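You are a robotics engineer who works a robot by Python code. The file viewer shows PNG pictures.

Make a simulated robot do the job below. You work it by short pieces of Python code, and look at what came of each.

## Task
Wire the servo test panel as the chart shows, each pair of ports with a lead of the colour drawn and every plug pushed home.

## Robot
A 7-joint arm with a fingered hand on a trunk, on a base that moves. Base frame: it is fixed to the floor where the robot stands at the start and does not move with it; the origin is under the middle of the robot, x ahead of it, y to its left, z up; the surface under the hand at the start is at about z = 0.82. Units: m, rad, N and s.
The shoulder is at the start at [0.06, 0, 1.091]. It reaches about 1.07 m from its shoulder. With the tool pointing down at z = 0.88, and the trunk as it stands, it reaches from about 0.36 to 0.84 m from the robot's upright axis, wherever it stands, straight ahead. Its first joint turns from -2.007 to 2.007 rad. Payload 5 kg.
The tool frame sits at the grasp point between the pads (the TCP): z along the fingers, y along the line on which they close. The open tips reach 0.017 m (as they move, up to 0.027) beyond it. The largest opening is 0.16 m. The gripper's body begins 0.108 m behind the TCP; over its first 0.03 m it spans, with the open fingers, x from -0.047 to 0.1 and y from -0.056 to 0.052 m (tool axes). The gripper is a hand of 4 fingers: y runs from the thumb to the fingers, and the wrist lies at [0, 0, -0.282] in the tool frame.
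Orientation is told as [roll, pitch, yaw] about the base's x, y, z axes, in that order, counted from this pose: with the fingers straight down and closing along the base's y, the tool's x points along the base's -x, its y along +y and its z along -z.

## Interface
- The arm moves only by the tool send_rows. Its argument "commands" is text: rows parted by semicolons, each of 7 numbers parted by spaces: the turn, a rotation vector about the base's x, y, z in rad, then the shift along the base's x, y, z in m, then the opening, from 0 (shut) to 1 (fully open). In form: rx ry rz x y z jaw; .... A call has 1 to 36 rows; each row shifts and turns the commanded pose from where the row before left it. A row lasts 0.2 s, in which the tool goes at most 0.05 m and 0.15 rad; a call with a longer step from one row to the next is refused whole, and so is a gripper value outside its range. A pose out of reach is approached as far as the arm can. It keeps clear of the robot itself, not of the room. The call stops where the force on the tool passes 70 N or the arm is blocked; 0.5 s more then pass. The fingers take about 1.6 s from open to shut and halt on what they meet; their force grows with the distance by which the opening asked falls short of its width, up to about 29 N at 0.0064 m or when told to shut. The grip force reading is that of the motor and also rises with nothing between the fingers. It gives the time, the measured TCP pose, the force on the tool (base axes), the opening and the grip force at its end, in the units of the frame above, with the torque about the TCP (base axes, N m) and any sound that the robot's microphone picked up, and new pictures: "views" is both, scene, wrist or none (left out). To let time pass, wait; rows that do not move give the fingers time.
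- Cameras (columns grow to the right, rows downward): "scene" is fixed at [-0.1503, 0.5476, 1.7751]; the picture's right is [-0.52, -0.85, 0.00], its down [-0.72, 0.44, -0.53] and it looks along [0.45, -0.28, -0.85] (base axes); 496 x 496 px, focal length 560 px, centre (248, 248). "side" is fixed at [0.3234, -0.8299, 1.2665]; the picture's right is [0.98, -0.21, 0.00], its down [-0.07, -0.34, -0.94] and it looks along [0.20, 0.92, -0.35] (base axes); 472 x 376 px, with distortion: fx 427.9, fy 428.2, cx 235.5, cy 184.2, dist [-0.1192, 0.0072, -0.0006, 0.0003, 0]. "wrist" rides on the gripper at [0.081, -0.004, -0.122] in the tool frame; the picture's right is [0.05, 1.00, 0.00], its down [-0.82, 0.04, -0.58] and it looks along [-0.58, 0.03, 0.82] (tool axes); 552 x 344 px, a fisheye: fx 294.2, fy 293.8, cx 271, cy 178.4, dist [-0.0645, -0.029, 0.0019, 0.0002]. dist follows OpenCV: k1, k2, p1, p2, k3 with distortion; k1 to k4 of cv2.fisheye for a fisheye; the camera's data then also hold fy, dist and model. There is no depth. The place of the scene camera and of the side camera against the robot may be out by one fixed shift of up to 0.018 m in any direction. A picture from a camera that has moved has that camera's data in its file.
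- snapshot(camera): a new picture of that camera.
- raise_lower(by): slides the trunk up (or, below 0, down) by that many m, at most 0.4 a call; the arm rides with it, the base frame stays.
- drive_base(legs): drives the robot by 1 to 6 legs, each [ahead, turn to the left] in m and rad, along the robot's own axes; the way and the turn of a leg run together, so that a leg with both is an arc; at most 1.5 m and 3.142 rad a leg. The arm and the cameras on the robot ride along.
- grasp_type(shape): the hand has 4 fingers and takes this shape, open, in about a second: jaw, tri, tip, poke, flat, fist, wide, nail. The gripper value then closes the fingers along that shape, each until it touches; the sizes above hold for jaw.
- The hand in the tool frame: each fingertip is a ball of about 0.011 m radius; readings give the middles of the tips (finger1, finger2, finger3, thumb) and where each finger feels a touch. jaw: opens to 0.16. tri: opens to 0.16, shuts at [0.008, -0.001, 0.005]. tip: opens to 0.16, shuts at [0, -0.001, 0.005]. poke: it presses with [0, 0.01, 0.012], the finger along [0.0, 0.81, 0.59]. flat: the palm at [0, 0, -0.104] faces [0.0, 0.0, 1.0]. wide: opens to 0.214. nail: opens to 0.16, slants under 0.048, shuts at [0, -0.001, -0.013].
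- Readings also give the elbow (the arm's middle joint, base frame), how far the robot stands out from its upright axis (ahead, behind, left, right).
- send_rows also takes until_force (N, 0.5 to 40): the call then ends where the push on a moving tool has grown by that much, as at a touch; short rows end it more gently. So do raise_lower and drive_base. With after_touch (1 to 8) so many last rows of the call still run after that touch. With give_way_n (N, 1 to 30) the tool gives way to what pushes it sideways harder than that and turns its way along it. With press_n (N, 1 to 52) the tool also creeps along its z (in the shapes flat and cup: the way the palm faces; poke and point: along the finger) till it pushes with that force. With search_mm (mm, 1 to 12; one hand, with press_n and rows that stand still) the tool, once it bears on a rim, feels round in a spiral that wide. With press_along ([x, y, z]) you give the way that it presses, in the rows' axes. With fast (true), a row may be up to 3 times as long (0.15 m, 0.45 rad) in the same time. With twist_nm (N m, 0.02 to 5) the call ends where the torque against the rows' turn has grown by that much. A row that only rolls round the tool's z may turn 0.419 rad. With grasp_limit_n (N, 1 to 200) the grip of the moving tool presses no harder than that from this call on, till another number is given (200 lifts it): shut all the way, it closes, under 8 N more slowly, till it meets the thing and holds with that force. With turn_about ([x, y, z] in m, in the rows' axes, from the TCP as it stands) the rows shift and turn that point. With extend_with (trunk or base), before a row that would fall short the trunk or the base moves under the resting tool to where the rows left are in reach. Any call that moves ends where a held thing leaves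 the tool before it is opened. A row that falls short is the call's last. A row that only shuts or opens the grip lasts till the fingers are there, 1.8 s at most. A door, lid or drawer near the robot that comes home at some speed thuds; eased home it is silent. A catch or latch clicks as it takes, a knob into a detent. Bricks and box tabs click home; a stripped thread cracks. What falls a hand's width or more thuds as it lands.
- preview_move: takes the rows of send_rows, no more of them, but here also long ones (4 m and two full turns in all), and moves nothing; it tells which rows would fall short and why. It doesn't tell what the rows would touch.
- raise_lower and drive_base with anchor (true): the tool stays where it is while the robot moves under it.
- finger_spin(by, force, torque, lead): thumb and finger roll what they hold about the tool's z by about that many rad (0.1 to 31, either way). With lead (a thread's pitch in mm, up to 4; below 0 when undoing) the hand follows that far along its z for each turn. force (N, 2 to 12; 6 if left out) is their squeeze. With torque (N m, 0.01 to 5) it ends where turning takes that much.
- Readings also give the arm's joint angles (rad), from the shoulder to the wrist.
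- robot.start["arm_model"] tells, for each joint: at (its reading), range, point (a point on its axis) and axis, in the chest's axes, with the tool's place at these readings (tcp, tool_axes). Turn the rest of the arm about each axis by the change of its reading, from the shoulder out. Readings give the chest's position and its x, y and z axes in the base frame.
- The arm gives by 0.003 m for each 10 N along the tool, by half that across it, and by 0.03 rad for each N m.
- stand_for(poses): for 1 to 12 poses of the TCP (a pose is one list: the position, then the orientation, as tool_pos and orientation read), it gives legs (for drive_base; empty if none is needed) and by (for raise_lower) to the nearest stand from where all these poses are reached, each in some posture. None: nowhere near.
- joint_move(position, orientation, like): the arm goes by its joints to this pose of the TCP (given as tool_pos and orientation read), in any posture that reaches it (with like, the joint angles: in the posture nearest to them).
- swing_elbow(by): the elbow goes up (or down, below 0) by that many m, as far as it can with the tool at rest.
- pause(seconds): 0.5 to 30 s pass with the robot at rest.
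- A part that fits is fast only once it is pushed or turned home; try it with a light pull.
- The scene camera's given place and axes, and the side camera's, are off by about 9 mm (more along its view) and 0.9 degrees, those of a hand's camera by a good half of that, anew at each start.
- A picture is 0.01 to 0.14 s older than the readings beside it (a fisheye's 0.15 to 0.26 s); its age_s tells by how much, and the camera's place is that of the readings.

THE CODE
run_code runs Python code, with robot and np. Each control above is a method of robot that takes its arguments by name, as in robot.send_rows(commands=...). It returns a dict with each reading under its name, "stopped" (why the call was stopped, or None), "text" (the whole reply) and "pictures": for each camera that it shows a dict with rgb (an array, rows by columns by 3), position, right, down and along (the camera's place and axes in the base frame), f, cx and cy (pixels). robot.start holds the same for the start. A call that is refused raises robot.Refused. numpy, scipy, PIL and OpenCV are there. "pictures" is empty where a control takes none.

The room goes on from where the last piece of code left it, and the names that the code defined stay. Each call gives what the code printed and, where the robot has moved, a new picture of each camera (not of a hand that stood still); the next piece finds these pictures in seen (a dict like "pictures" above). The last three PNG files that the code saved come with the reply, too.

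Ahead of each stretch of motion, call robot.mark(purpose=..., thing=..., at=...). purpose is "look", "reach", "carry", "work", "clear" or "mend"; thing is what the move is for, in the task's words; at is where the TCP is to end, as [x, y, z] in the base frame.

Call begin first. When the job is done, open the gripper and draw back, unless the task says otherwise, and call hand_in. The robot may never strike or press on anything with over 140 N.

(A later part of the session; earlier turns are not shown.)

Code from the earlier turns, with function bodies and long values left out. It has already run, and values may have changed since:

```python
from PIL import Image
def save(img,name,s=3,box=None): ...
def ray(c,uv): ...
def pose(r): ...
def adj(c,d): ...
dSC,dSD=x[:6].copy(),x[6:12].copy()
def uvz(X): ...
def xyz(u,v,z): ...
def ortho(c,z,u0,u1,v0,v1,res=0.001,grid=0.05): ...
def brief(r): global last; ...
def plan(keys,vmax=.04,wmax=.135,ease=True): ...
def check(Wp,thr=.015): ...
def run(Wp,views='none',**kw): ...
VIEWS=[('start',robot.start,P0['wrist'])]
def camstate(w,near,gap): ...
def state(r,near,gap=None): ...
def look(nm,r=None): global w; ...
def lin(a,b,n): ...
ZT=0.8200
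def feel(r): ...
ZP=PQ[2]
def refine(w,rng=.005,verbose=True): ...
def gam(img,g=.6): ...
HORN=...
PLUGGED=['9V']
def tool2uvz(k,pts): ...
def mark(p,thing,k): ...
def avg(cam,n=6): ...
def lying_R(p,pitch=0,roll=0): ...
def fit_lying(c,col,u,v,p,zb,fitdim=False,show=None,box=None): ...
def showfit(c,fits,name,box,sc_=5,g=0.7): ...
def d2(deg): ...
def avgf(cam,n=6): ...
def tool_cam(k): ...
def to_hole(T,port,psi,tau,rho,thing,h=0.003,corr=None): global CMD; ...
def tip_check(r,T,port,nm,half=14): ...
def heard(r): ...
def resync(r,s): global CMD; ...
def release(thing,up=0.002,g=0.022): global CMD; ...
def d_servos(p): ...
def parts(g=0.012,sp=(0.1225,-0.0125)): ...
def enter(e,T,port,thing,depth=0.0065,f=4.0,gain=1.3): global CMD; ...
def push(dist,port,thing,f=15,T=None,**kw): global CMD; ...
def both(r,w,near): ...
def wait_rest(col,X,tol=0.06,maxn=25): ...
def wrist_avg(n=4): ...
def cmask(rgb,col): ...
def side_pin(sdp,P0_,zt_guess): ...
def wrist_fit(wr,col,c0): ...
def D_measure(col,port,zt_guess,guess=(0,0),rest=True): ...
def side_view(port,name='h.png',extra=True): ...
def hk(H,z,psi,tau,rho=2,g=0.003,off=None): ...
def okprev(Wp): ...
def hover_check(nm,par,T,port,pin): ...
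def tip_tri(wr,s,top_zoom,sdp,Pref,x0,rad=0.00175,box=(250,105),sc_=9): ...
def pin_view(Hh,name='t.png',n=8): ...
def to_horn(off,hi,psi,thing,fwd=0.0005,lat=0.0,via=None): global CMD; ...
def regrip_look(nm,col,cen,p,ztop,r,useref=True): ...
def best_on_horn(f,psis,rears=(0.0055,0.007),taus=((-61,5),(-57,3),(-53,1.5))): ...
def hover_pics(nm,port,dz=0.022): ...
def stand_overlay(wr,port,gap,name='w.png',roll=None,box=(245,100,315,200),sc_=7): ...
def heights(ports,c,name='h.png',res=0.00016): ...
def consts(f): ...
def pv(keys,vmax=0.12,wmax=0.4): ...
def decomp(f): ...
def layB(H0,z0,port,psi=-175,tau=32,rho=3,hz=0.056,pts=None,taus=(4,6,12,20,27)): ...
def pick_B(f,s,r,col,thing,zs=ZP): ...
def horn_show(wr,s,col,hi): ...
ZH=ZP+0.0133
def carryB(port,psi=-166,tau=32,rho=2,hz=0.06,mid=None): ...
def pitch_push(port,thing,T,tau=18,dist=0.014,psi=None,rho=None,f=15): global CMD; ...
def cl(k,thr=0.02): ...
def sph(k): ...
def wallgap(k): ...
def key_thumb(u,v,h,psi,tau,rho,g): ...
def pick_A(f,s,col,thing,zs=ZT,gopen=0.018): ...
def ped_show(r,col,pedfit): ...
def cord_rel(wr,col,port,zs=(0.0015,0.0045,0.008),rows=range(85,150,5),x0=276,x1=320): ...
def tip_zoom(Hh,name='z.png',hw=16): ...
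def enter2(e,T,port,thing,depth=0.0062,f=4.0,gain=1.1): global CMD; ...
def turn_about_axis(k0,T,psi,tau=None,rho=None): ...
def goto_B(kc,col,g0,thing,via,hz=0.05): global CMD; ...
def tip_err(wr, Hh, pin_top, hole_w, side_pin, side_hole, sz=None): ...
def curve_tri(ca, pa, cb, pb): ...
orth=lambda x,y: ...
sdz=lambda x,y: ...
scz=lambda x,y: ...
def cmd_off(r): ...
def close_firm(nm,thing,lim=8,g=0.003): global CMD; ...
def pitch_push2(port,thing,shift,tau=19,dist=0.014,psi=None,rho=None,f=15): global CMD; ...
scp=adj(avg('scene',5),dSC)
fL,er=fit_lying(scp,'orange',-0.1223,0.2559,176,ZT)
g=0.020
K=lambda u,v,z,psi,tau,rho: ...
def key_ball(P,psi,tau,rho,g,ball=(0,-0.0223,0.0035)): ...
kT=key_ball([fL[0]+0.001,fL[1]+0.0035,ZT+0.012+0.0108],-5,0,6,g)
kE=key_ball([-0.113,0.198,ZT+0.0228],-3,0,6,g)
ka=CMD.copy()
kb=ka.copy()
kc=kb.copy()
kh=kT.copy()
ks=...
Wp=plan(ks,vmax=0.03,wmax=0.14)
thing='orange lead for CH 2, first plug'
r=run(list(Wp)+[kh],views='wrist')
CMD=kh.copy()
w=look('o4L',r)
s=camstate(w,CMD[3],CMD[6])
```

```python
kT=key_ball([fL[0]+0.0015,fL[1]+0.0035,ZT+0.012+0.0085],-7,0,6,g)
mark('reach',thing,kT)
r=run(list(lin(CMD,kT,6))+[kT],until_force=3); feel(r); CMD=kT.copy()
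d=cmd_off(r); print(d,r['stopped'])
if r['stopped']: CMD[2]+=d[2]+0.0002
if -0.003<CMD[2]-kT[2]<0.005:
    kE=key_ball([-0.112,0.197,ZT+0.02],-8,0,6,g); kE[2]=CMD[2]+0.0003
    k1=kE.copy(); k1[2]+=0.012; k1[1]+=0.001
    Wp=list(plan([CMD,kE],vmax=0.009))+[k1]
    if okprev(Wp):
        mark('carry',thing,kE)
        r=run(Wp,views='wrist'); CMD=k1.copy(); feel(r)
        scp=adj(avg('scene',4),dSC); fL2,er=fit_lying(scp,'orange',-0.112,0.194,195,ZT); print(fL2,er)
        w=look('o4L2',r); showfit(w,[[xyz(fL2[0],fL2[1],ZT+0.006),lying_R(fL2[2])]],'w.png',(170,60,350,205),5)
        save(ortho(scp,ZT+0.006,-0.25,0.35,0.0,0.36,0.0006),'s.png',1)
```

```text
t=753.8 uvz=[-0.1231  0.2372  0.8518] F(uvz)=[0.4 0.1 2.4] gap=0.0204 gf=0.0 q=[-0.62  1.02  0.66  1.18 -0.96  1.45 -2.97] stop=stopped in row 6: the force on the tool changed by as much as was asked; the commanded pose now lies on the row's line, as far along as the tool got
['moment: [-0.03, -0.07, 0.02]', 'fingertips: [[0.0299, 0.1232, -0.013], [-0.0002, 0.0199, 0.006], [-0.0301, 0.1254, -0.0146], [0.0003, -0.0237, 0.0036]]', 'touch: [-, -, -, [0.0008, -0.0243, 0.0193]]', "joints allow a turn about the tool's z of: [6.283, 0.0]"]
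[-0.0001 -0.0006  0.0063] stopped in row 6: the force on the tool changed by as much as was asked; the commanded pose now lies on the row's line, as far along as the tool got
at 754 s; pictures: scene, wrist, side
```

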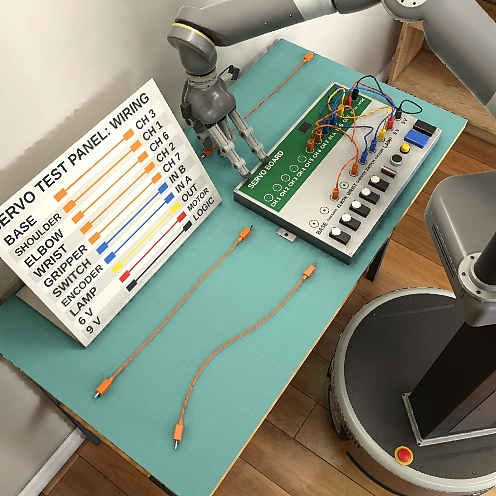

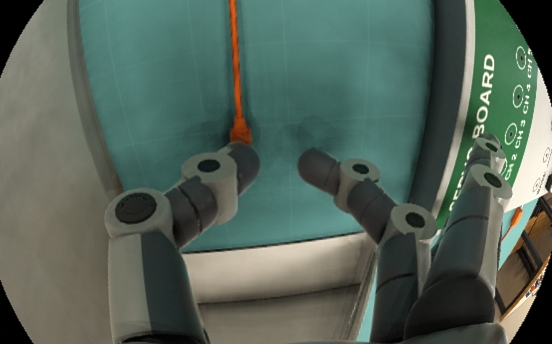

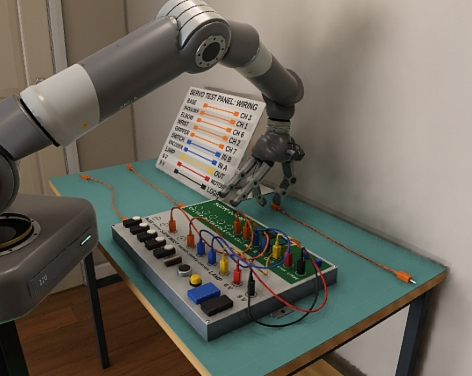

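```python
print(CMD-kT)
k1=CMD.copy(); k1[2]+=0.002; k1[1]+=0.002; k2=k1.copy(); k2[1]+=0.003; k3=k2.copy(); k3[2]=kT[2]+0.001
mark('reach',thing,k3)
r=run([CMD,k1,k2,k2]+list(lin(k2,k3,4))[1:]+[k3],until_force=3); feel(r); CMD=k3.copy()
d=cmd_off(r); print(d,r['stopped'])
if r['stopped']: CMD[2]+=d[2]+0.0002
if CMD[2]-kT[2]<0.004:
    kE=key_ball([-0.112,0.200,ZT+0.02],-8,0,6,g); kE[2]=CMD[2]+0.0003
    k1=kE.copy(); k1[2]+=0.012; k1[1]+=0.002
    Wp=list(plan([CMD,kE],vmax=0.009))+[k1]
    if okprev(Wp):
        mark('carry',thing,kE)
        r=run(Wp,views='wrist'); CMD=k1.copy(); feel(r)
        scp=adj(avg('scene',4),dSC); fL2,er=fit_lying(scp,'orange',-0.112,0.194,195,ZT); print(fL2,er)
        w=look('o4L2',r); showfit(w,[[xyz(fL2[0],fL2[1],ZT+0.006),lying_R(fL2[2])]],'w.png',(170,60,350,205),5)
        save(ortho(scp,ZT+0.006,-0.25,0.35,0.0,0.36,0.0006),'s.png',1)
```

```text
[0.     0.     0.0065 0.     0.     0.     0.    ]
t=755.9 uvz=[-0.1228  0.2421  0.8507] F(uvz)=[-0.1 -0.3  0.2] gap=0.0223 gf=0.1 q=[-0.64  1.03  0.65  1.15 -0.97  1.46 -2.97] stop=stopped in row 8: the force on the tool changed by as much as was asked; the commanded pose now lies on the row's line, as far along as the tool got
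['moment: [0.0, -0.01, -0.01]', 'fingertips: [[0.0299, 0.1232, -0.013], [-0.0002, 0.0199, 0.006], [-0.0301, 0.1254, -0.0146], [0.0003, -0.0237, 0.0036]]', 'touch: [-, -, -, [0.0003, -0.0207, 0.0162]]', "joints allow a turn about the tool's z of: [6.283, 0.0]"]
[-0.0002 -0.0007  0.0023] stopped in row 8: the force on the tool changed by as much as was asked; the commanded pose now lies on the row's line, as far along as the tool got
every row is in reach
t=758.2 uvz=[-0.1149  0.179   0.8615] F(uvz)=[-0.1  0.3  0.1] gap=0.0213 gf=0.0 q=[-0.53  0.88  0.7   1.45 -0.91  1.31 -2.83] stop=None
['moment: [0.0, -0.01, -0.03]', 'fingertips: [[0.0299, 0.1232, -0.013], [-0.0002, 0.0199, 0.006], [-0.0301, 0.1254, -0.0146], [0.0003, -0.0237, 0.0036]]', "joints allow a turn about the tool's z of: [6.283, -0.175]"]
[ -0.1138   0.1947 173.3337   0.024    0.012 ] 0.1379163869530557
at 758 s; pictures: scene, wrist, side, w.png, s.png
```

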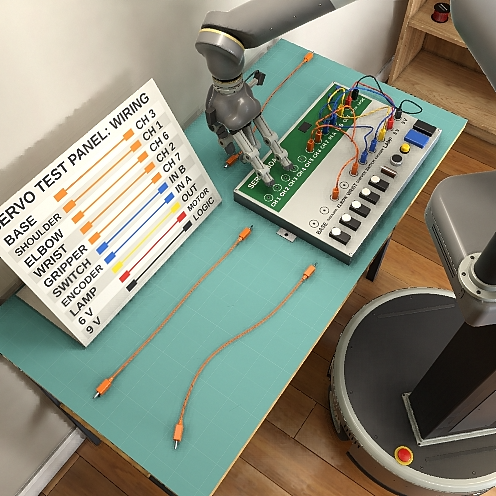

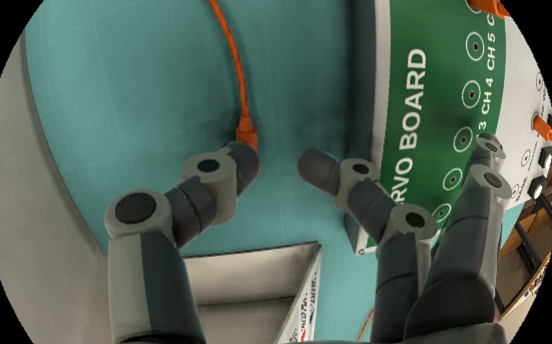

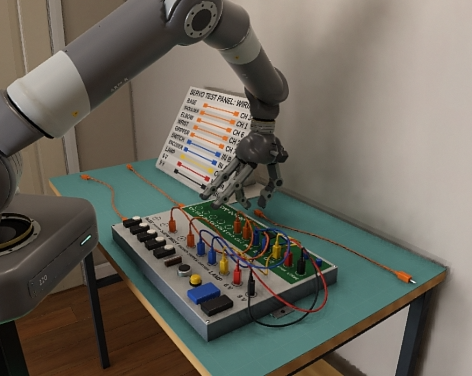

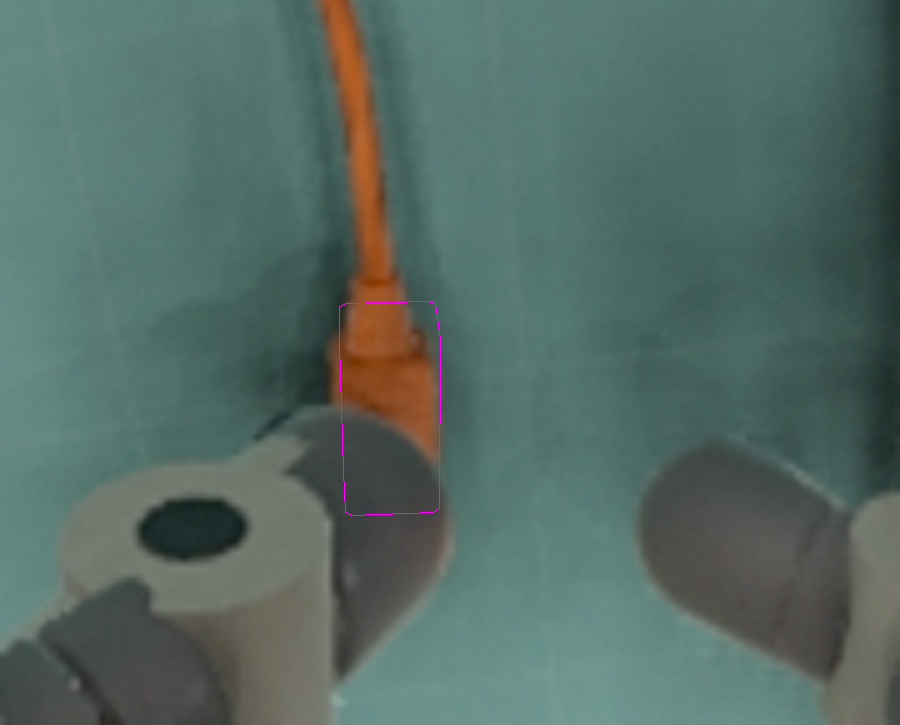

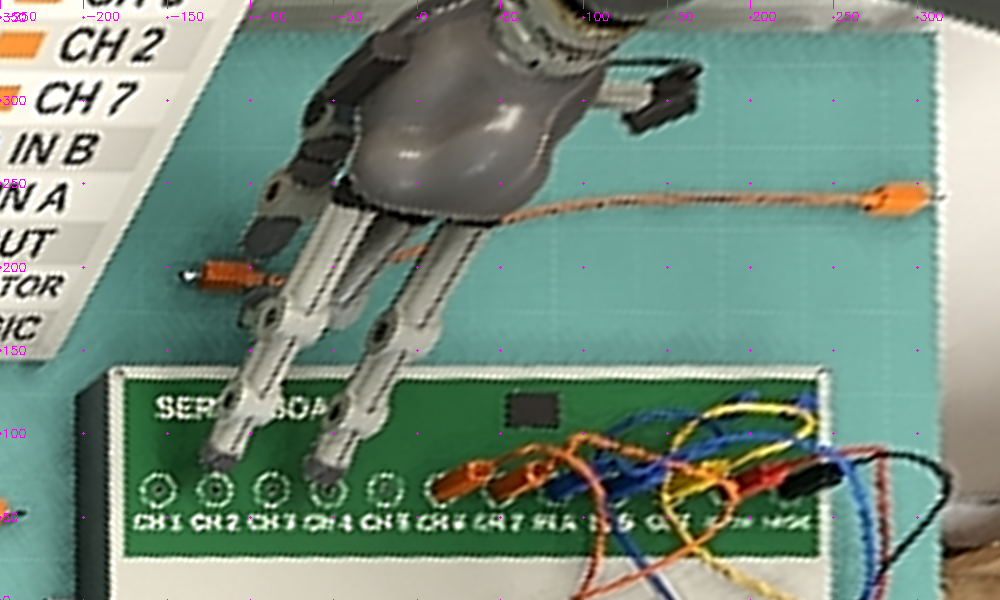

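```python
g=0.020
kh=K(-0.114,0.195,ZT+0.048,-181,0,-1)
ks=[CMD.copy(),K(-0.112,0.178,ZT+0.075,-11,0,5),K(-0.085,0.165,ZT+0.112,-42,0,2),K(-0.055,0.16,ZT+0.115,-92,0,0),K(-0.075,0.178,ZT+0.10,-145,0,-1),K(-0.108,0.192,ZT+0.075,-176,0,-1),kh]
Wp=plan(ks,vmax=0.03,wmax=0.145); check(Wp,0.025); print(min(wallgap(k) for k in Wp))
kp=kh.copy(); kp[2]=ZT+0.0135; print(cl(kp,0.02),wallgap(kp))
if okprev(list(Wp)+[kp]):
    mark('reach',thing,kh)
    r=run(list(Wp)+[kh],views='wrist'); CMD=kh.copy(); feel(r)
    w=look('o4',r); s=camstate(w,CMD[3],CMD[6]); print(s,state(r,CMD[3]),cmd_off(r))
    f,er=fit_lying(w,'orange',-0.114,0.195,174,ZT); print(f,er)
    showfit(w,[[xyz(f[0],f[1],ZT+0.006),lying_R(f[2])]],'w.png',(190,60,370,205),4)
```

```text
rows 24 tight: {'thumb/table': (25, 0), 'f2d/panel': (18, 0), 'sp1/panel': (20, 0), 'sp1/wall': (21, 24), 'sp1/chart': (24, 16), 'sp3/panel': (20, 0), 'sp3/wall': (22, 24)}
(np.float64(18.9), 'sp1')
{'fing/table': 3, 'thumb/table': 4, 'f2d/table': 18, 'thk/panel': 19, 'sp1/table': 18, 'sp3/table': 18, 'cam/chart': 13} (np.float64(18.9), 'sp1')
every row is in reach
t=763.3 uvz=[-0.1138  0.1937  0.8722] F(uvz)=[-0.8 -0.1  0.2] gap=0.0212 gf=0.1 q=[-0.85  0.74  0.19  1.48 -0.45  1.13 -0.01] stop=None
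['moment: [0.0, 0.01, -0.01]', 'fingertips: [[0.0299, 0.1232, -0.013], [-0.0002, 0.0199, 0.006], [-0.0301, 0.1254, -0.0146], [0.0, -0.0217, 0.004]]', "joints allow a turn about the tool's z of: [4.538, -3.316]"]
[  -0.1138    0.1961    0.8674 -180.903    -0.2043   -1.2715    0.02  ] [  -0.115     0.1938    0.8672 -181.0243   -0.1719   -1.2605    0.0212] [ 0.0001 -0.0007 -0.0006]
[ -0.1191   0.1967 175.7241   0.024    0.012 ] 0.10708430663181845
at 763 s; pictures: scene, wrist, side, w.png
```

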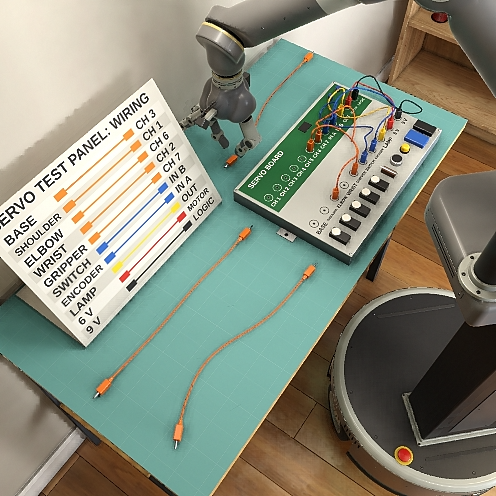

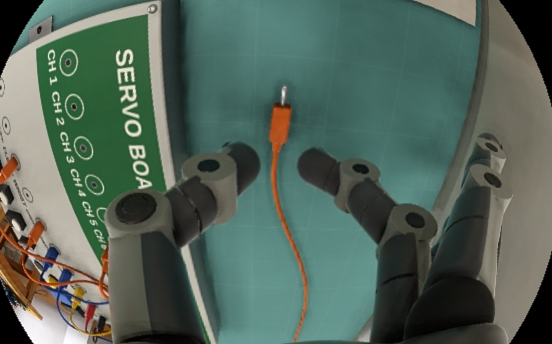

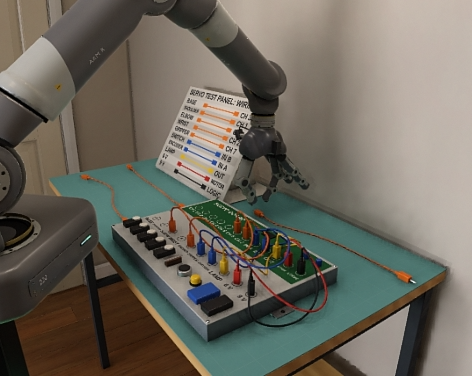

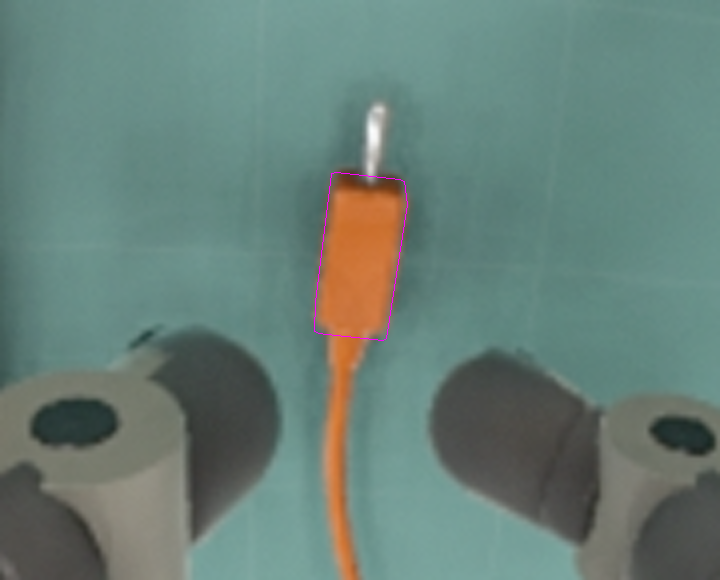

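```python
def vpick2(uv,psi,zs,thing,col='orange',rho=-2.0,gopen=0.020,press=0.004):
    global CMD
    k1=np.array([uv[0],uv[1],zs+0.024,psi,0,rho,gopen]); k2=k1.copy(); k2[2]=zs+0.0137-press
    Wp=list(plan([CMD,k1,k2],vmax=0.012,wmax=0.1))
    k3=k2.copy(); k3[6]=0.007; k4=k3.copy(); k4[2]+=0.0016
    mark('reach',thing,k2)
    r=run(Wp+[k2,k3,k4,k4,k4,k4],views='wrist',grasp_limit_n=5); CMD=k4.copy(); feel(r)
    w=look('g',r); s=camstate(w,CMD[3],CMD[6]); print(s,state(r,CMD[3]),CMD)
    fg,er=fit_lying(w,col,s[0],s[1],psi,s[2]-0.0135); print(fg,er)
    off=np.array([(fg[:2]-s[:2])@d2(s[3]),(fg[:2]-s[:2])@d2(s[3]+90),(fg[2]-s[3]+180)%360-180]); print('off',off)
    showfit(w,[[xyz(fg[0],fg[1],s[2]-0.0135+0.006),lying_R(fg[2])]],'w.png',(210,95,350,205),5)
    return r,off
r,off=vpick2((-0.1158,0.1957),-182.5,ZT,thing)
```

```text
t=766.0 uvz=[-0.1151  0.195   0.8376] F(uvz)=[ 0.3 -1.1  5. ] gap=0.0113 gf=5.4 q=[-0.86  0.8   0.18  1.46 -0.44  1.09  0.04] stop=None
['moment: [-0.04, 0.03, 0.01]', 'fingertips: [[0.0307, 0.1123, -0.0042], [0.0002, 0.0141, 0.0047], [-0.0302, 0.1108, -0.0043], [0.0003, -0.0165, 0.0037]]', 'touch: [-, [0.0001, 0.0082, 0.0107], -, [-0.0003, -0.0109, 0.0114]]', "joints allow a turn about the tool's z of: [4.363, -3.316]"]
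[  -0.1166    0.1957    0.8324 -182.6044   -0.115    -2.2244    0.007 ] [  -0.1163    0.1951    0.8326 -182.5751    0.       -2.1199    0.0113] [  -0.1158    0.1957    0.8313 -182.5       0.       -2.        0.007 ]
[  -0.1171    0.1957 -181.2488    0.024     0.012 ] 0.1769679907792728
off [ 0.0005 -0.      1.3555]
at 766 s; pictures: scene, wrist, side, w.png
```

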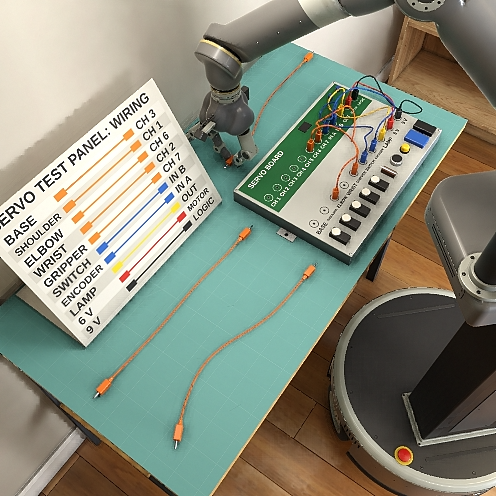

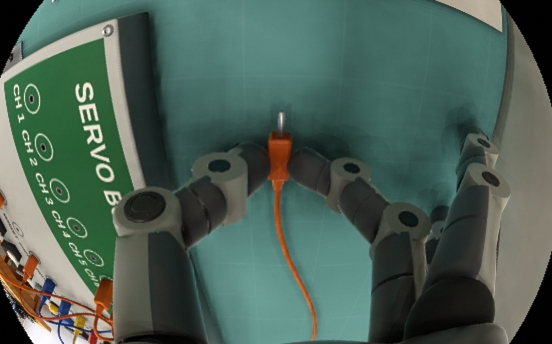

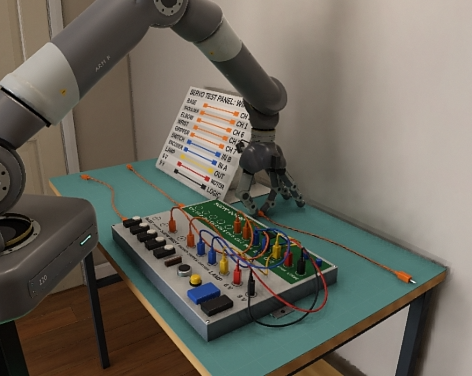

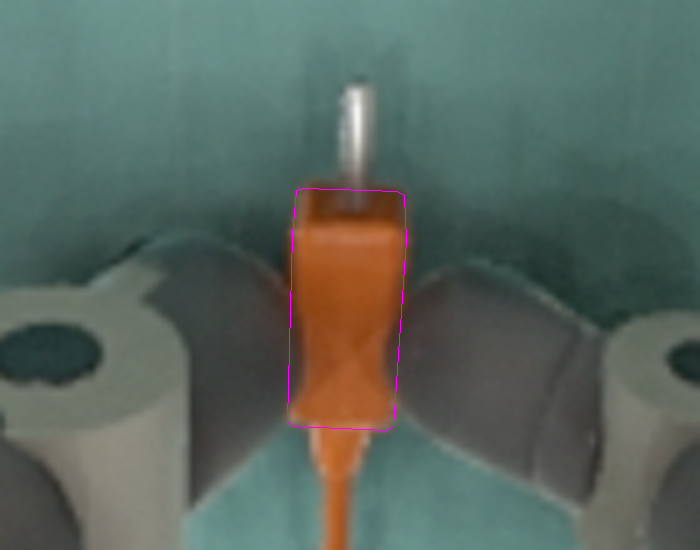

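```python
g=CMD[6]; K=lambda u,v,z,psi,tau=0,rho=-1.5:np.array([u,v,z,psi,tau,rho,g])
psi=-97; cen=HORN[0][:2]+0.004*d2(psi); uv=cen-off[0]*d2(psi)-off[1]*d2(psi+90)
k1=CMD.copy(); k1[2]+=0.008
k3=K(uv[0],uv[1],ZH+0.0137+0.0035,psi)
ks=[CMD.copy(),k1,K(-0.114,0.189,ZT+0.039,-177,-4),K(-0.112,0.165,ZP+0.0205,-167,-5),K(-0.113,0.11,ZP+0.0205,-154,-3),K(-0.130,0.04,ZP+0.020,-139),K(-0.162,-0.03,ZP+0.023,-122),K(-0.174,-0.076,ZP+0.030,-108),k3]
Wp=plan(ks,vmax=0.013,wmax=0.1); check(Wp,0.02)
print(min((min(tool2uvz(k,parts(g)['nail'][0])[:,2])-ZP,round(k[1],3)) for k in Wp if tool2uvz(k,parts(g)['nail'][0])[:,1].min()<0.135))
if okprev(Wp):
    mark('carry',thing,k3)
    r=run(list(Wp)+[k3],views='wrist'); CMD=k3.copy(); feel(r)
    if not r['stopped']:
        w=look('horn',r); wr,ob=refine(w); s=camstate(wr,CMD[3],CMD[6]); fc=horn_show(wr,s,'orange',0); print(s,CMD)
```

```text
rows 29 tight: {'fing/table': (1, 0), 'fing/panel': (9, 15), 'fing/servos': (10, 27), 'thumb/table': (2, 0), 'thumb/panel': (10, 15), 'thumb/servos': (11, 28), 'f2d/table': (16, 0), 'thk/panel': (20, 0), 'sp1/table': (-2, 0), 'sp1/panel': (8, 14), 'sp3/table': (-2, 0), 'sp3/panel': (8, 16), 'cam/chart': (8, 0)}
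(np.float64(0.006329756564795841), np.float64(0.155))
every row is in reach
t=767.3 uvz=[-0.1103  0.1886  0.8631] F(uvz)=[ 0.5 -0.8  0.1] gap=0.0062 gf=0.1 q=[-0.79  0.74  0.24  1.5  -0.41  1.1  -0.11] stop=stopped in row 5: the held thing left the tool; the commanded pose is now the measured one
['moment: [0.0, -0.04, -0.01]', 'fingertips: [[0.0292, 0.1198, -0.0099], [0.001, 0.0137, 0.0061], [-0.0302, 0.1213, -0.0115], [-0.0003, -0.0155, 0.004]]', "joints allow a turn about the tool's z of: [4.712, -3.142]"]
at 767 s; pictures: scene, wrist, side
```

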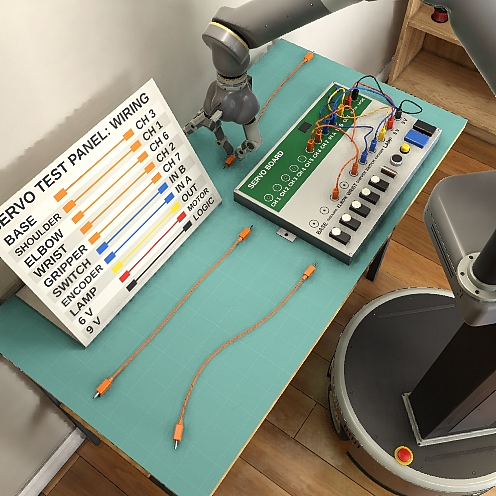

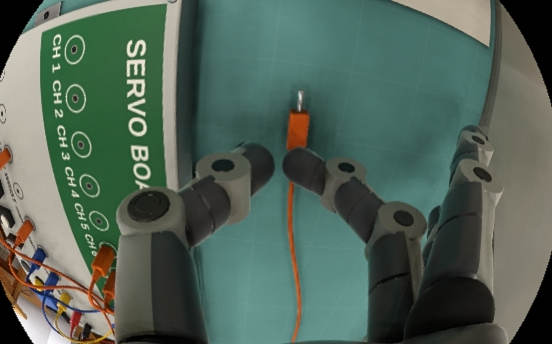

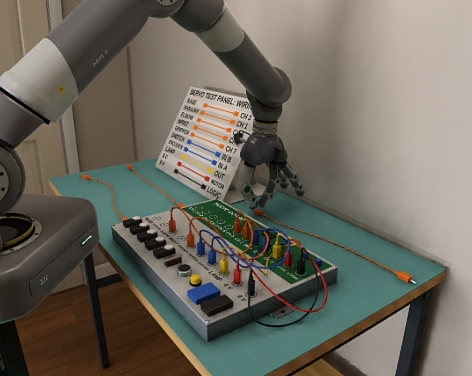

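```python
st=state(r,-177); CMD=st.copy(); CMD[6]=0.007; d=cmd_off(r); CMD[:3]+=d; print(CMD)
print(len(VIEWS)); 
import collections
print(collections.Counter([v[1].get('shape') for v in VIEWS if v[1]]))
for i,(nm,l,c) in enumerate(VIEWS):
    if l and (l.get('shape')!='tip'): print(i,nm,l.get('shape'),l['time_s'],np.round(uvz(np.array(l['tool_pos'])),4),l['finger_gap'],l['grasp_force'],l['fingertips'][1],l['fingertips'][3],[x for x in l['text'].split('\n') if x.startswith('touch')])
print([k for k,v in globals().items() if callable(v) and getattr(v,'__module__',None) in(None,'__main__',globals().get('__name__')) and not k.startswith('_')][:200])
```

```text
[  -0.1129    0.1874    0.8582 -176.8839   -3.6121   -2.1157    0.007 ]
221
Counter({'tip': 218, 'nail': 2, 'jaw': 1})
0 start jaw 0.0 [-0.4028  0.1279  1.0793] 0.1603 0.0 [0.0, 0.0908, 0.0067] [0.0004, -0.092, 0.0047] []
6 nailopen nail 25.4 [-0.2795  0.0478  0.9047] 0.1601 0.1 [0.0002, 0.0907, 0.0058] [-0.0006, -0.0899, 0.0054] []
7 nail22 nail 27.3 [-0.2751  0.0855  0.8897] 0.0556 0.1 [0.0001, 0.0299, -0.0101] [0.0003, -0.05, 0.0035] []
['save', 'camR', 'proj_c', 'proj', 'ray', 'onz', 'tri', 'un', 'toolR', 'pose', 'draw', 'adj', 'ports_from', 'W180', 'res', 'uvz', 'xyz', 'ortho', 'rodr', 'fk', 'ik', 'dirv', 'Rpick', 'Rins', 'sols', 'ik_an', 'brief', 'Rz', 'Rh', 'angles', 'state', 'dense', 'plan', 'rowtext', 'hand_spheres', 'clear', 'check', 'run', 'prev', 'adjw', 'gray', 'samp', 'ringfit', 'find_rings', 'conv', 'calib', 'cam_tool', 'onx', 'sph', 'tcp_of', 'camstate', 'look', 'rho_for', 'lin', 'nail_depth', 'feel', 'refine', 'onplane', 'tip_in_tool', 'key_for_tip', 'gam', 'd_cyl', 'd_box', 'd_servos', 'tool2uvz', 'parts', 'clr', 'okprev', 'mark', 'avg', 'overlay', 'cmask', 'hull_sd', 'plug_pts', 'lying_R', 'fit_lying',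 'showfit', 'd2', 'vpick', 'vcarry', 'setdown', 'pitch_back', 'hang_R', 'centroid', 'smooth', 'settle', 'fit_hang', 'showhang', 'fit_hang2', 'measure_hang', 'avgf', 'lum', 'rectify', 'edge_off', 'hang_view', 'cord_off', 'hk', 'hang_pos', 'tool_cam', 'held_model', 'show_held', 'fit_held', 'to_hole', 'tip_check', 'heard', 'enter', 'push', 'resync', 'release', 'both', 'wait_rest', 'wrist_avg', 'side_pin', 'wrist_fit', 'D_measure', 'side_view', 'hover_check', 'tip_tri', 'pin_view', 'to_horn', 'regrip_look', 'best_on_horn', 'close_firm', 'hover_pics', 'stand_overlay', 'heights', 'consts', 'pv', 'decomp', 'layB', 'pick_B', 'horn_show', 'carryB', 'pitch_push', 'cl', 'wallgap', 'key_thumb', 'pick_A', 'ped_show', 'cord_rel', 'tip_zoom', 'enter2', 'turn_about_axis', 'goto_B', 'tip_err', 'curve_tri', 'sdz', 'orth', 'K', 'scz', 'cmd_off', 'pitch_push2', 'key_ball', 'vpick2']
at 767 s; pictures: scene, wrist, side
```

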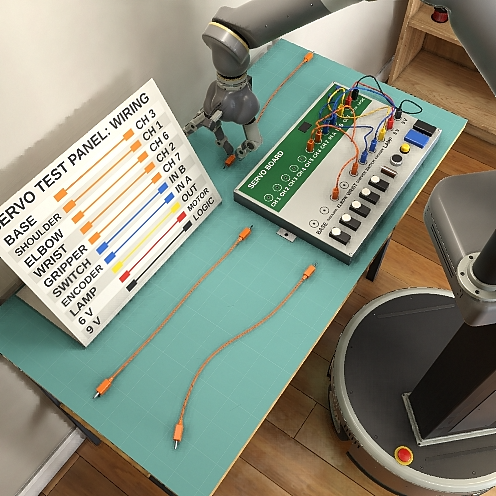

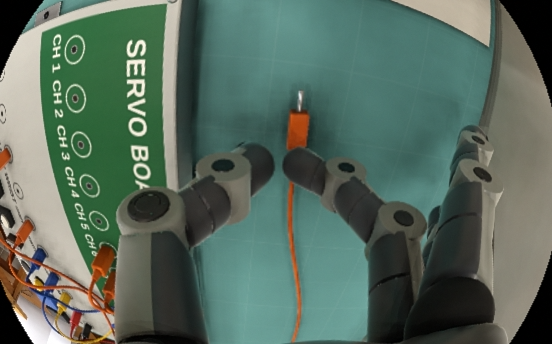

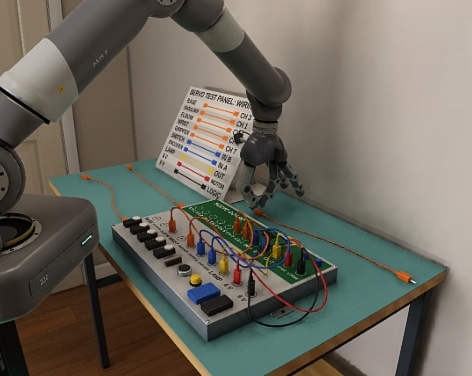

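```python
for i in(6,7,8):
    nm,l,c=VIEWS[i]; print(i,nm); print(l['text'][:900]); print()
save(np.hstack([VIEWS[7][2]['rgb'],VIEWS[8][2]['rgb']]),'w.png',2)
for i,(nm,l,c) in enumerate(VIEWS):
    if nm in('g','c','horn') or 'grip' in nm or 'pick' in nm:
        st_=state(l,0); t=[x for x in l['text'].split('\n') if x.startswith('touch')]
        print(i,nm,l['time_s'],np.round(st_[:6],3),'F',l['contact_force'][2],'gap',l['finger_gap'],l['grasp_force'],l['fingertips'][1][1:],l['fingertips'][3][1:],l['fingertips'][0][1],t[0][6:] if t else '')
```

```text
6 nailopen
time_s: 25.4
tool_pos: [0.3802, 0.2197, 0.9047]
orientation: [0.007, 0.379, 1.926]
contact_force: [0.5, -0.7, -0.1]
moment: [-0.02, -0.03, 0.01]
finger_gap: 0.1601
grasp_force: 0.1
shape: nail
fingertips: [[0.0301, 0.1237, -0.0149], [0.0002, 0.0907, 0.0058], [-0.0298, 0.1217, -0.0115], [-0.0006, -0.0899, 0.0054]]
joint angles: [0.454, 0.531, 0.12, 1.794, -0.801, 1.237, -2.744]
elbow: [0.1397, 0.0799, 1.4074]
trunk travel left (down, up): [-0.7, 0.29]
robot x, y, heading: [-0.0559, -0.1296, 1.16]
stands out: [0.632, 0.302, 0.345, 0.349]
chest position: [-0.0544, -0.1262, 1.0906]
chest axes: [[0.3993, 0.9168, -0.0001], [-0.9168, 0.3993, 0.0], [0.0, 0.0001, 1.0]]

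7 nail22
time_s: 27.3
tool_pos: [0.4167, 0.2304, 0.8897]
orientation: [0.009, 0.349, 1.975]
contact_force: [-0.7, 0.9, -0.3]
moment: [0.02, 0.04, -0.01]
finger_gap: 0.0556
grasp_force: 0.1
shape: nail
fingertips: [[0.0301, 0.1237, -0.0149], [0.0001, 0.0299, -0.0101], [-0.0298, 0.1208, -0.0105], [0.0003, -0.05, 0.0035]]
joint angles: [0.492, 0.606, 0.124, 1.7, -0.794, 1.211, -2.824]
elbow: [0.1608, 0.0875, 1.3887]
joints allow a turn about the tool's z of: [6.283, -0.175]
trunk travel left (down, up): [-0.7, 0.29]
robot x, y, heading: [-0.0559, -0.1296, 1.16]
stands out: [0.65, 0.302, 0.345, 0.351]
chest position: [-0.0546, -0.1263, 1.0906]
chest axes: [[0.3993, 0.9168, 0.0002], [-0.9168, 0.3993, 0.0], [-0.0001, -0.0001, 1.0]]

8 lowK2
time_s: 32.6
tool_pos: [0.4209, 0.2424, 0.8446]
orientation: [0.077, 0.781, 2.028]
contact_force: [-0.6, 0.5, 0.0]
moment: [0.01, 0.02, 0.04]
finger_gap: 0.0199
grasp_force: 0.2
shape: tip
fingertips: [[0.0299, 0.1204, -0.0106], [0.0001, 0.0171, 0.0064], [-0.0301, 0.1191, -0.0092], [-0.0003, -0.0254, 0.0035]]
joint angles: [0.222, 0.909, -0.03, 1.459, -1.101, 1.573, -2.775]
elbow: [0.1639, 0.1923, 1.2962]
joints allow a turn about the tool's z of: [6.283, -0.175]
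trunk travel left (down, up): [-0.7, 0.29]
robot x, y, heading: [-0.0559, -0.1296, 1.16]
stands out: [0.738, 0.302, 0.345, 0.345]
chest position: [-0.0544, -0.1261, 1.0906]
chest axes: [[0.3993, 0.9168, -0.0002], [-0.9168, 0.3993, 0.0], [0.0001, 0.0001, 1.0]]

5 gripK 22.4 [ -0.271   0.093   0.839  -0.178 -46.62    3.231] F 7.9 gap 0.0017 5.1 [0.0129, 0.0065] [-0.0128, 0.0045] 0.1093  [-, [-0.0055, 0.0079, 0.0109], [-0.0374, 0.1122, 0.0021], [-0.0036, -0.0036, 0.0085]]
84 horn 319.5 [ -0.052  -0.112   0.888 -94.282   0.     -1.375] F 0.7 gap 0.0106 4.2 [0.0151, 0.0045] [-0.0169, 0.0035] 0.1049  [-, [0.0, 0.0066, 0.0071], -, [0.0, -0.006, 0.0056]]
114 g 421.8 [  -0.05    -0.065    0.87  -126.2      0.172   -1.318] F 3.7 gap 0.0113 3.8 [0.014, 0.0052] [-0.0178, 0.0034] 0.1068  [-, [-0.0003, 0.0051, 0.006], -, [0.0006, -0.0149, 0.0142]]
115 horn 424.0 [ -0.054  -0.113   0.888 -97.49   -0.057  -1.261] F -0.4 gap 0.0109 4.0 [0.014, 0.0062] [-0.0178, 0.0034] 0.1054  [-, [0.0006, 0.0059, 0.006], -, [-0.0001, -0.0063, 0.0075]]
132 g 470.6 [ 0.245  0.272  0.834 -7.596  0.057 -1.719] F 2.7 gap 0.0118 4.1 [0.0157, 0.0046] [-0.0169, 0.0043] 0.1091  [-, [-0.0001, 0.0065, 0.0064], -, [-0.0008, -0.0128, 0.013]]
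133 c 472.5 [ 0.291  0.242  0.85  -2.602 -0.344 -1.203] F -0.4 gap 0.0117 4.1 [0.0157, 0.0046] [-0.0169, 0.0043] 0.1091  [-, [-0.0001, 0.0067, 0.0059], -, [0.0, -0.0065, 0.0062]]
148 g 532.0 [  -0.091   -0.056    0.868 -152.844    0.229   -1.318] F 3.6 gap 0.0111 4.2 [0.0134, 0.0057] [-0.0186, 0.0045] 0.1157  [-, [0.0003, 0.0055, 0.0052], -, [0.0019, -0.0149, 0.0153]]
149 horn 534.8 [ -0.094  -0.111   0.888 -95.26    0.172  -1.203] F 0.5 gap 0.0104 3.8 [0.0149, 0.006] [-0.0181, 0.0045] 0.105  [-, [-0.0004, 0.0058, 0.0063], -, [0.0006, -0.0059, 0.0067]]
164 g 578.1 [  0.254   0.265   0.833 -10.513  -0.115  -1.375] F 6.3 gap 0.0128 3.9 [0.0151, 0.0045] [-0.0156, 0.0032] 0.1071  [-, [-0.0018, 0.0094, 0.0123], -, [-0.0011, -0.0133, 0.0128]]
165 c 579.8 [ 0.292  0.241  0.849 -2.325  0.115 -1.261] F -0.4 gap 0.011 3.9 [0.0152, 0.0062] [-0.0172, 0.0041] 0.1063  [-, [-0.0003, 0.0059, 0.0062], -, [0.0002, -0.0061, 0.0066]]
175 g 622.0 [  -0.088   -0.045    0.87  -161.143   -0.172   -1.089] F 9.8 gap 0.0102 4.3 [0.014, 0.0067] [-0.0168, 0.0039] 0.1135  [-, [0.0001, 0.009, 0.014], -, [0.0001, -0.0137, 0.0135]]
176 horn 625.1 [ -0.093  -0.112   0.886 -95.428  -0.     -1.261] F -0.1 gap 0.0097 3.8 [0.014, 0.0067] [-0.0168, 0.0039] 0.1049  [-, [0.0, 0.0068, 0.0051], -, [-0.0006, -0.0062, 0.0063]]
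191 g 664.0 [ 0.243  0.176  0.832 17.049 -0.172 -1.776] F 4.2 gap 0.0125 3.9 [0.0154, 0.0056] [-0.0169, 0.0029] 0.1152  [-, [0.0008, 0.0085, 0.0113], -, [-0.0021, -0.0114, 0.0113]]
192 c 666.5 [ 0.293  0.241  0.851  8.799 -0.229 -1.547] F -0.5 gap 0.0121 3.9 [0.0154, 0.0056] [-0.0174, 0.0042] 0.1052  [-, [0.001, 0.0066, 0.0058], -, [-0.0014, -0.0073, 0.0066]]
200 g 707.8 [  -0.15    -0.043    0.869 -163.832   -0.287   -1.547] F 3.9 gap 0.011 3.7 [0.0148, 0.0058] [-0.0158, 0.004] 0.1145  [-, [-0.001, 0.0098, 0.0131], -, [-0.0009, -0.0073, 0.0071]]
201 horn 710.3 [  -0.168   -0.076    0.886 -109.284   -0.344   -1.604] F -1.2 gap 0.0085 0.1 [0.0142, 0.0059] [-0.0158, 0.004] 0.1225 
205 g 720.2 [ -0.175  -0.034   0.87  178.11    0.057  -1.948] F 7.7 gap 0.0125 4.4 [0.0163, 0.0051] [-0.016, 0.0035] 0.122  [-, [0.0014, 0.0097, 0.0119], -, [0.0008, -0.0132, 0.0141]]
206 g 721.5 [ -0.175  -0.035   0.87  178.048   0.172  -2.235] F 2.5 gap 0.0107 5.1 [0.0153, 0.0053] [-0.016, 0.0035] 0.1009  [-, [0.0007, 0.0085, 0.0096], -, [-0.0004, -0.0063, 0.0069]]
207 horn 725.0 [ -0.135  -0.114   0.887 -99.382   0.     -1.604] F -0.3 gap 0.0106 5.0 [0.0154, 0.0058] [-0.016, 0.0035] 0.1008  [-, [0.0006, 0.0072, 0.0062], -, [-0.0009, -0.0045, 0.0057]]
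220 g 766.0 [ -0.116   0.195   0.833 177.425   0.     -2.12 ] F 5.0 gap 0.0113 5.4 [0.0141, 0.0047] [-0.0165, 0.0037] 0.1123  [-, [0.0001, 0.0082, 0.0107], -, [-0.0003, -0.0109, 0.0114]]
at 767 s; pictures: none, as the robot has not moved
```

```python
scp=adj(avg('scene',4),dSC); fL,er=fit_lying(scp,'orange',-0.114,0.197,185,ZT); print(fL,er)
w=look('o4s'); s=camstate(w,CMD[3],CMD[6]); f,er=fit_lying(w,'orange',fL[0],fL[1],fL[2],ZT); print(f,er,s)
kh=np.array([fL[0]+0.004,fL[1]-0.002,ZT+0.072,fL[2]-360,0,0,0.007])
print(cl(kh,0.03),wallgap(np.r_[kh[:6],0.02]))
Wp=plan([CMD,kh],vmax=0.02)
if okprev(Wp):
    mark('mend',thing,kh)
    r=run(list(Wp)); CMD=kh.copy()
    r=robot.grasp_type(shape='nail'); brief(r); feel(r); CMD[6]=0.16
    k=CMD.copy(); k[6]=0.023
    r=run([CMD,k,k],views='wrist'); CMD=k.copy(); feel(r); print(state(r,CMD[3]),cmd_off(r))
    w=look('nail',r); save(gam(w['rgb'],0.8),'w.png',4,(170,70,400,240))
    sdp=adj(avg('side',6),dSD); save(gam(sdp['rgb'],0.8),'d.png',9,(215,140,315,240))
    scp=adj(avg('scene',4),dSC); save(gam(scp['rgb'],0.8),'s.png',8,(175,70,285,180))
```

```text
[ -0.1175   0.1976 181.5899   0.024    0.012 ] 0.09043327680443164
[ -0.1209   0.1996 183.2069   0.024    0.012 ] 0.260946790029427 [  -0.1132    0.1887    0.8583 -176.9744   -3.5614   -2.1437    0.007 ]
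{} (np.float64(18.3), 'sp3')
every row is in reach
t=768.6 uvz=[-0.113   0.1959  0.8969] F(uvz)=[-0.8  1.2  0. ] gap=0.0063 gf=0.1 q=[-0.85  0.69  0.2   1.49 -0.47  1.14 -0.04] stop=None
t=769.5 uvz=[-0.1128  0.196   0.8969] F(uvz)=[ 0.3 -0.3  0. ] gap=0.1596 gf=0.0 q=[-0.85  0.69  0.2   1.49 -0.47  1.14 -0.04] stop=None
['moment: [0.03, 0.01, -0.01]', 'fingertips: [[0.0299, 0.1249, -0.0147], [-0.0001, 0.0831, 0.0095], [-0.0293, 0.1248, -0.0157], [0.0005, -0.0853, 0.0074]]']
t=773.0 uvz=[-0.1128  0.196   0.8969] F(uvz)=[0.3 0.4 0. ] gap=0.0233 gf=0.0 q=[-0.85  0.69  0.2   1.49 -0.47  1.14 -0.04] stop=None
['moment: [0.01, 0.03, -0.01]', 'fingertips: [[0.03, 0.1194, -0.0097], [-0.0005, 0.0218, -0.0124], [-0.0299, 0.1203, -0.0106], [0.0, -0.025, -0.0139]]', "joints allow a turn about the tool's z of: [4.712, -3.316]"]
[  -0.114     0.1962    0.8919 -178.4474    0.4011    0.3438    0.0233] [-0.0002  0.0005  0.0001]
at 773 s; pictures: scene, wrist, side, w.png, d.png, s.png
```

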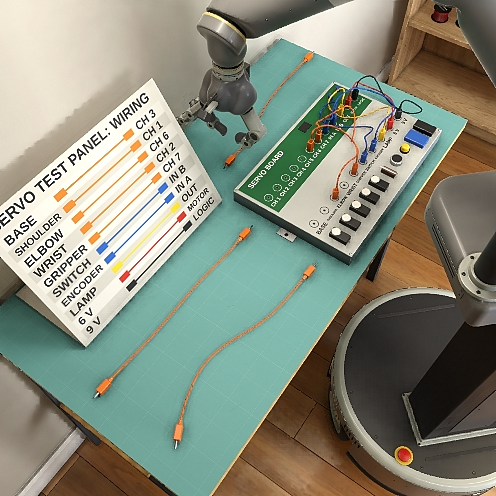

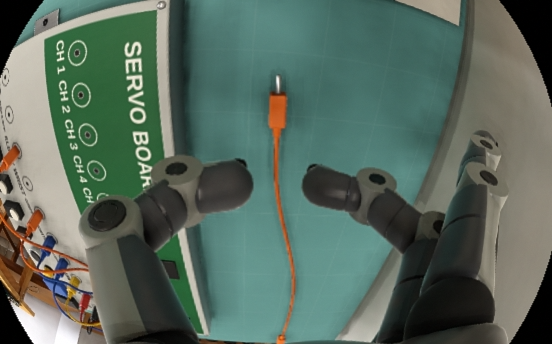

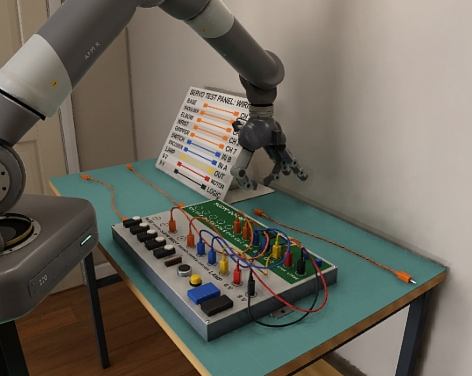

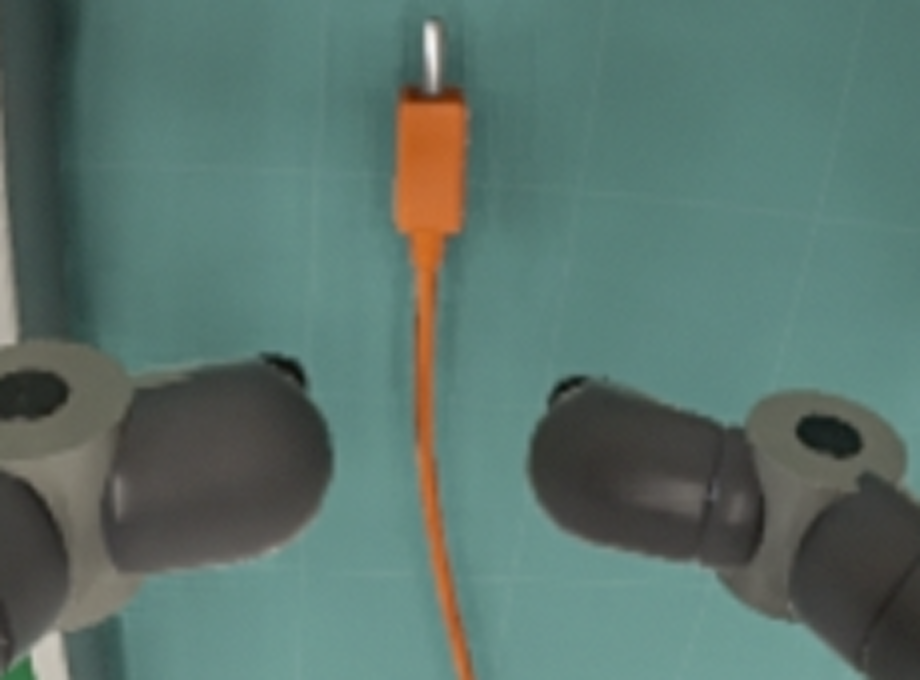

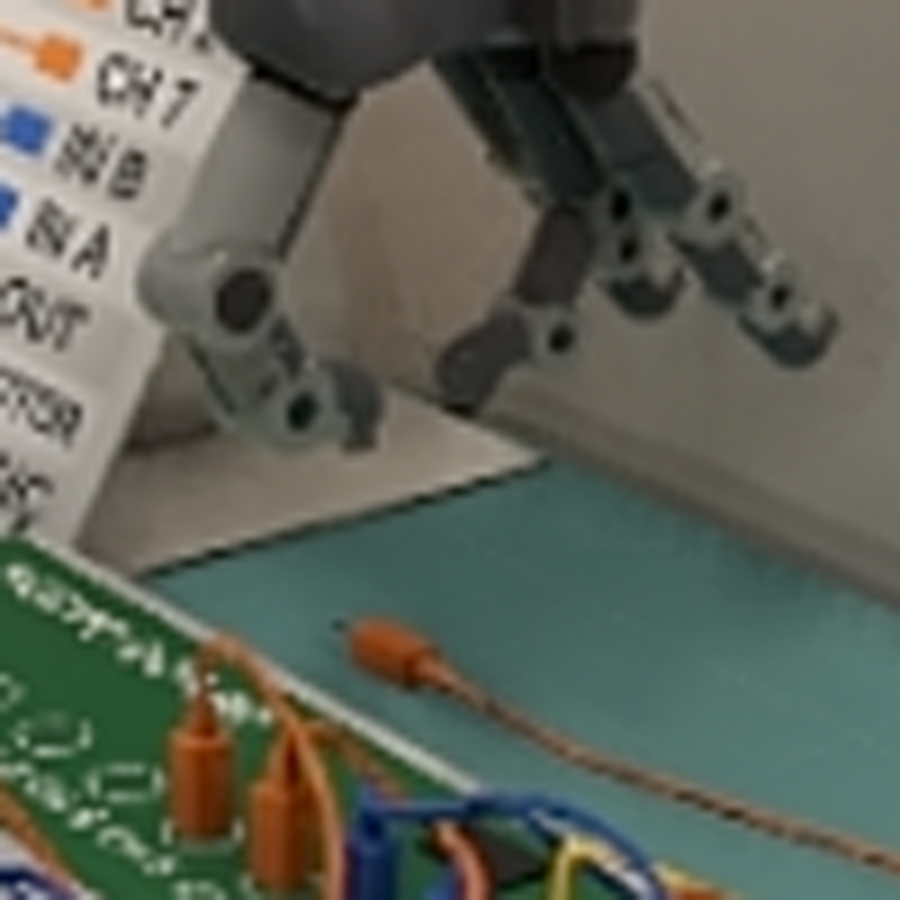

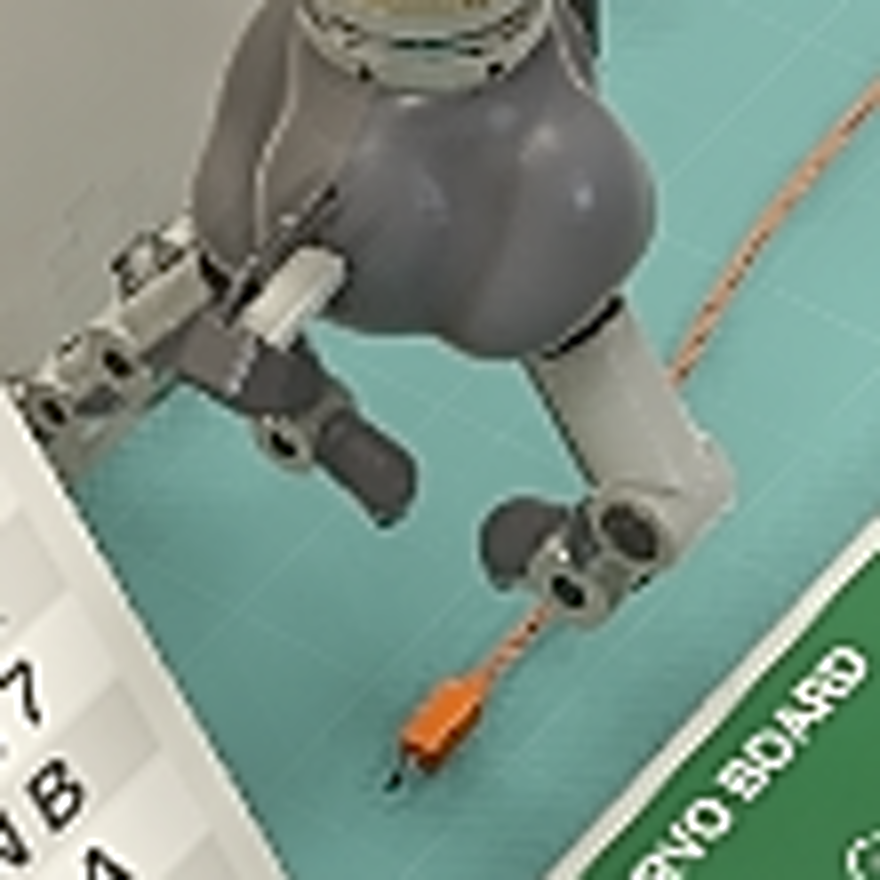

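```python
def tool_pt(c,px,x):
    p,M=pose(r); d=ray(c,np.array(px,float)).ravel(); o=M.T@(c['position']-p); d=M.T@d; return o+d*(x-o[0])/d[0]
for nm,px,x in(('thk',(104,213),0.016),('thd',(175,168.5),0.013),('f2d',(377,178),0.012),('f2k',(437,225),0.013),('thnail',(246,165.5),0.0085),('finail',(308,169),0.006)):
    print('wrist',nm,np.round(tool_pt(w,px,x),4))
sz=lambda x,y:(215+x/9-0.5,140+y/9-0.5)
for nm,px,x in(('thk',(243,300),-0.016),('thd',(303,412),-0.013),('f2d',(560,337),-0.012),('thnail',(375,450),-0.0085),('finail',(455,412),-0.006)):
    print('side',nm,np.round(tool_pt(sdp,sz(*px),x),4))
cz=lambda x,y:(175+x/8-0.5,70+y/8-0.5)
for nm,px,x in(('thk',(630,532),0.016),('thd',(567,593),0.013),('f2d',(283,440),0.012),('finail',(385,527),0.006)):
    print('scene',nm,np.round(tool_pt(scp,cz(*px),x),4))
```

```text
wrist thk [ 0.016  -0.0681 -0.0581]
wrist thd [ 0.013  -0.0476 -0.0218]
wrist f2d [ 0.012   0.0468 -0.0215]
wrist f2k [ 0.013   0.0655 -0.0557]
wrist thnail [ 0.0085 -0.0155 -0.0103]
wrist finail [ 0.006   0.0153 -0.0074]
side thk [-0.016  -0.0694 -0.0571]
side thd [-0.013  -0.0473 -0.0202]
side f2d [-0.012   0.0448 -0.0212]
side thnail [-0.0085 -0.0188 -0.0013]
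side finail [-0.006   0.0118 -0.0046]
scene thk [ 0.016  -0.0689 -0.0589]
scene thd [ 0.013  -0.0474 -0.0203]
scene f2d [ 0.012   0.0454 -0.023 ]
scene finail [ 0.006   0.017  -0.0009]
at 773 s; pictures: none, as the robot has not moved
```

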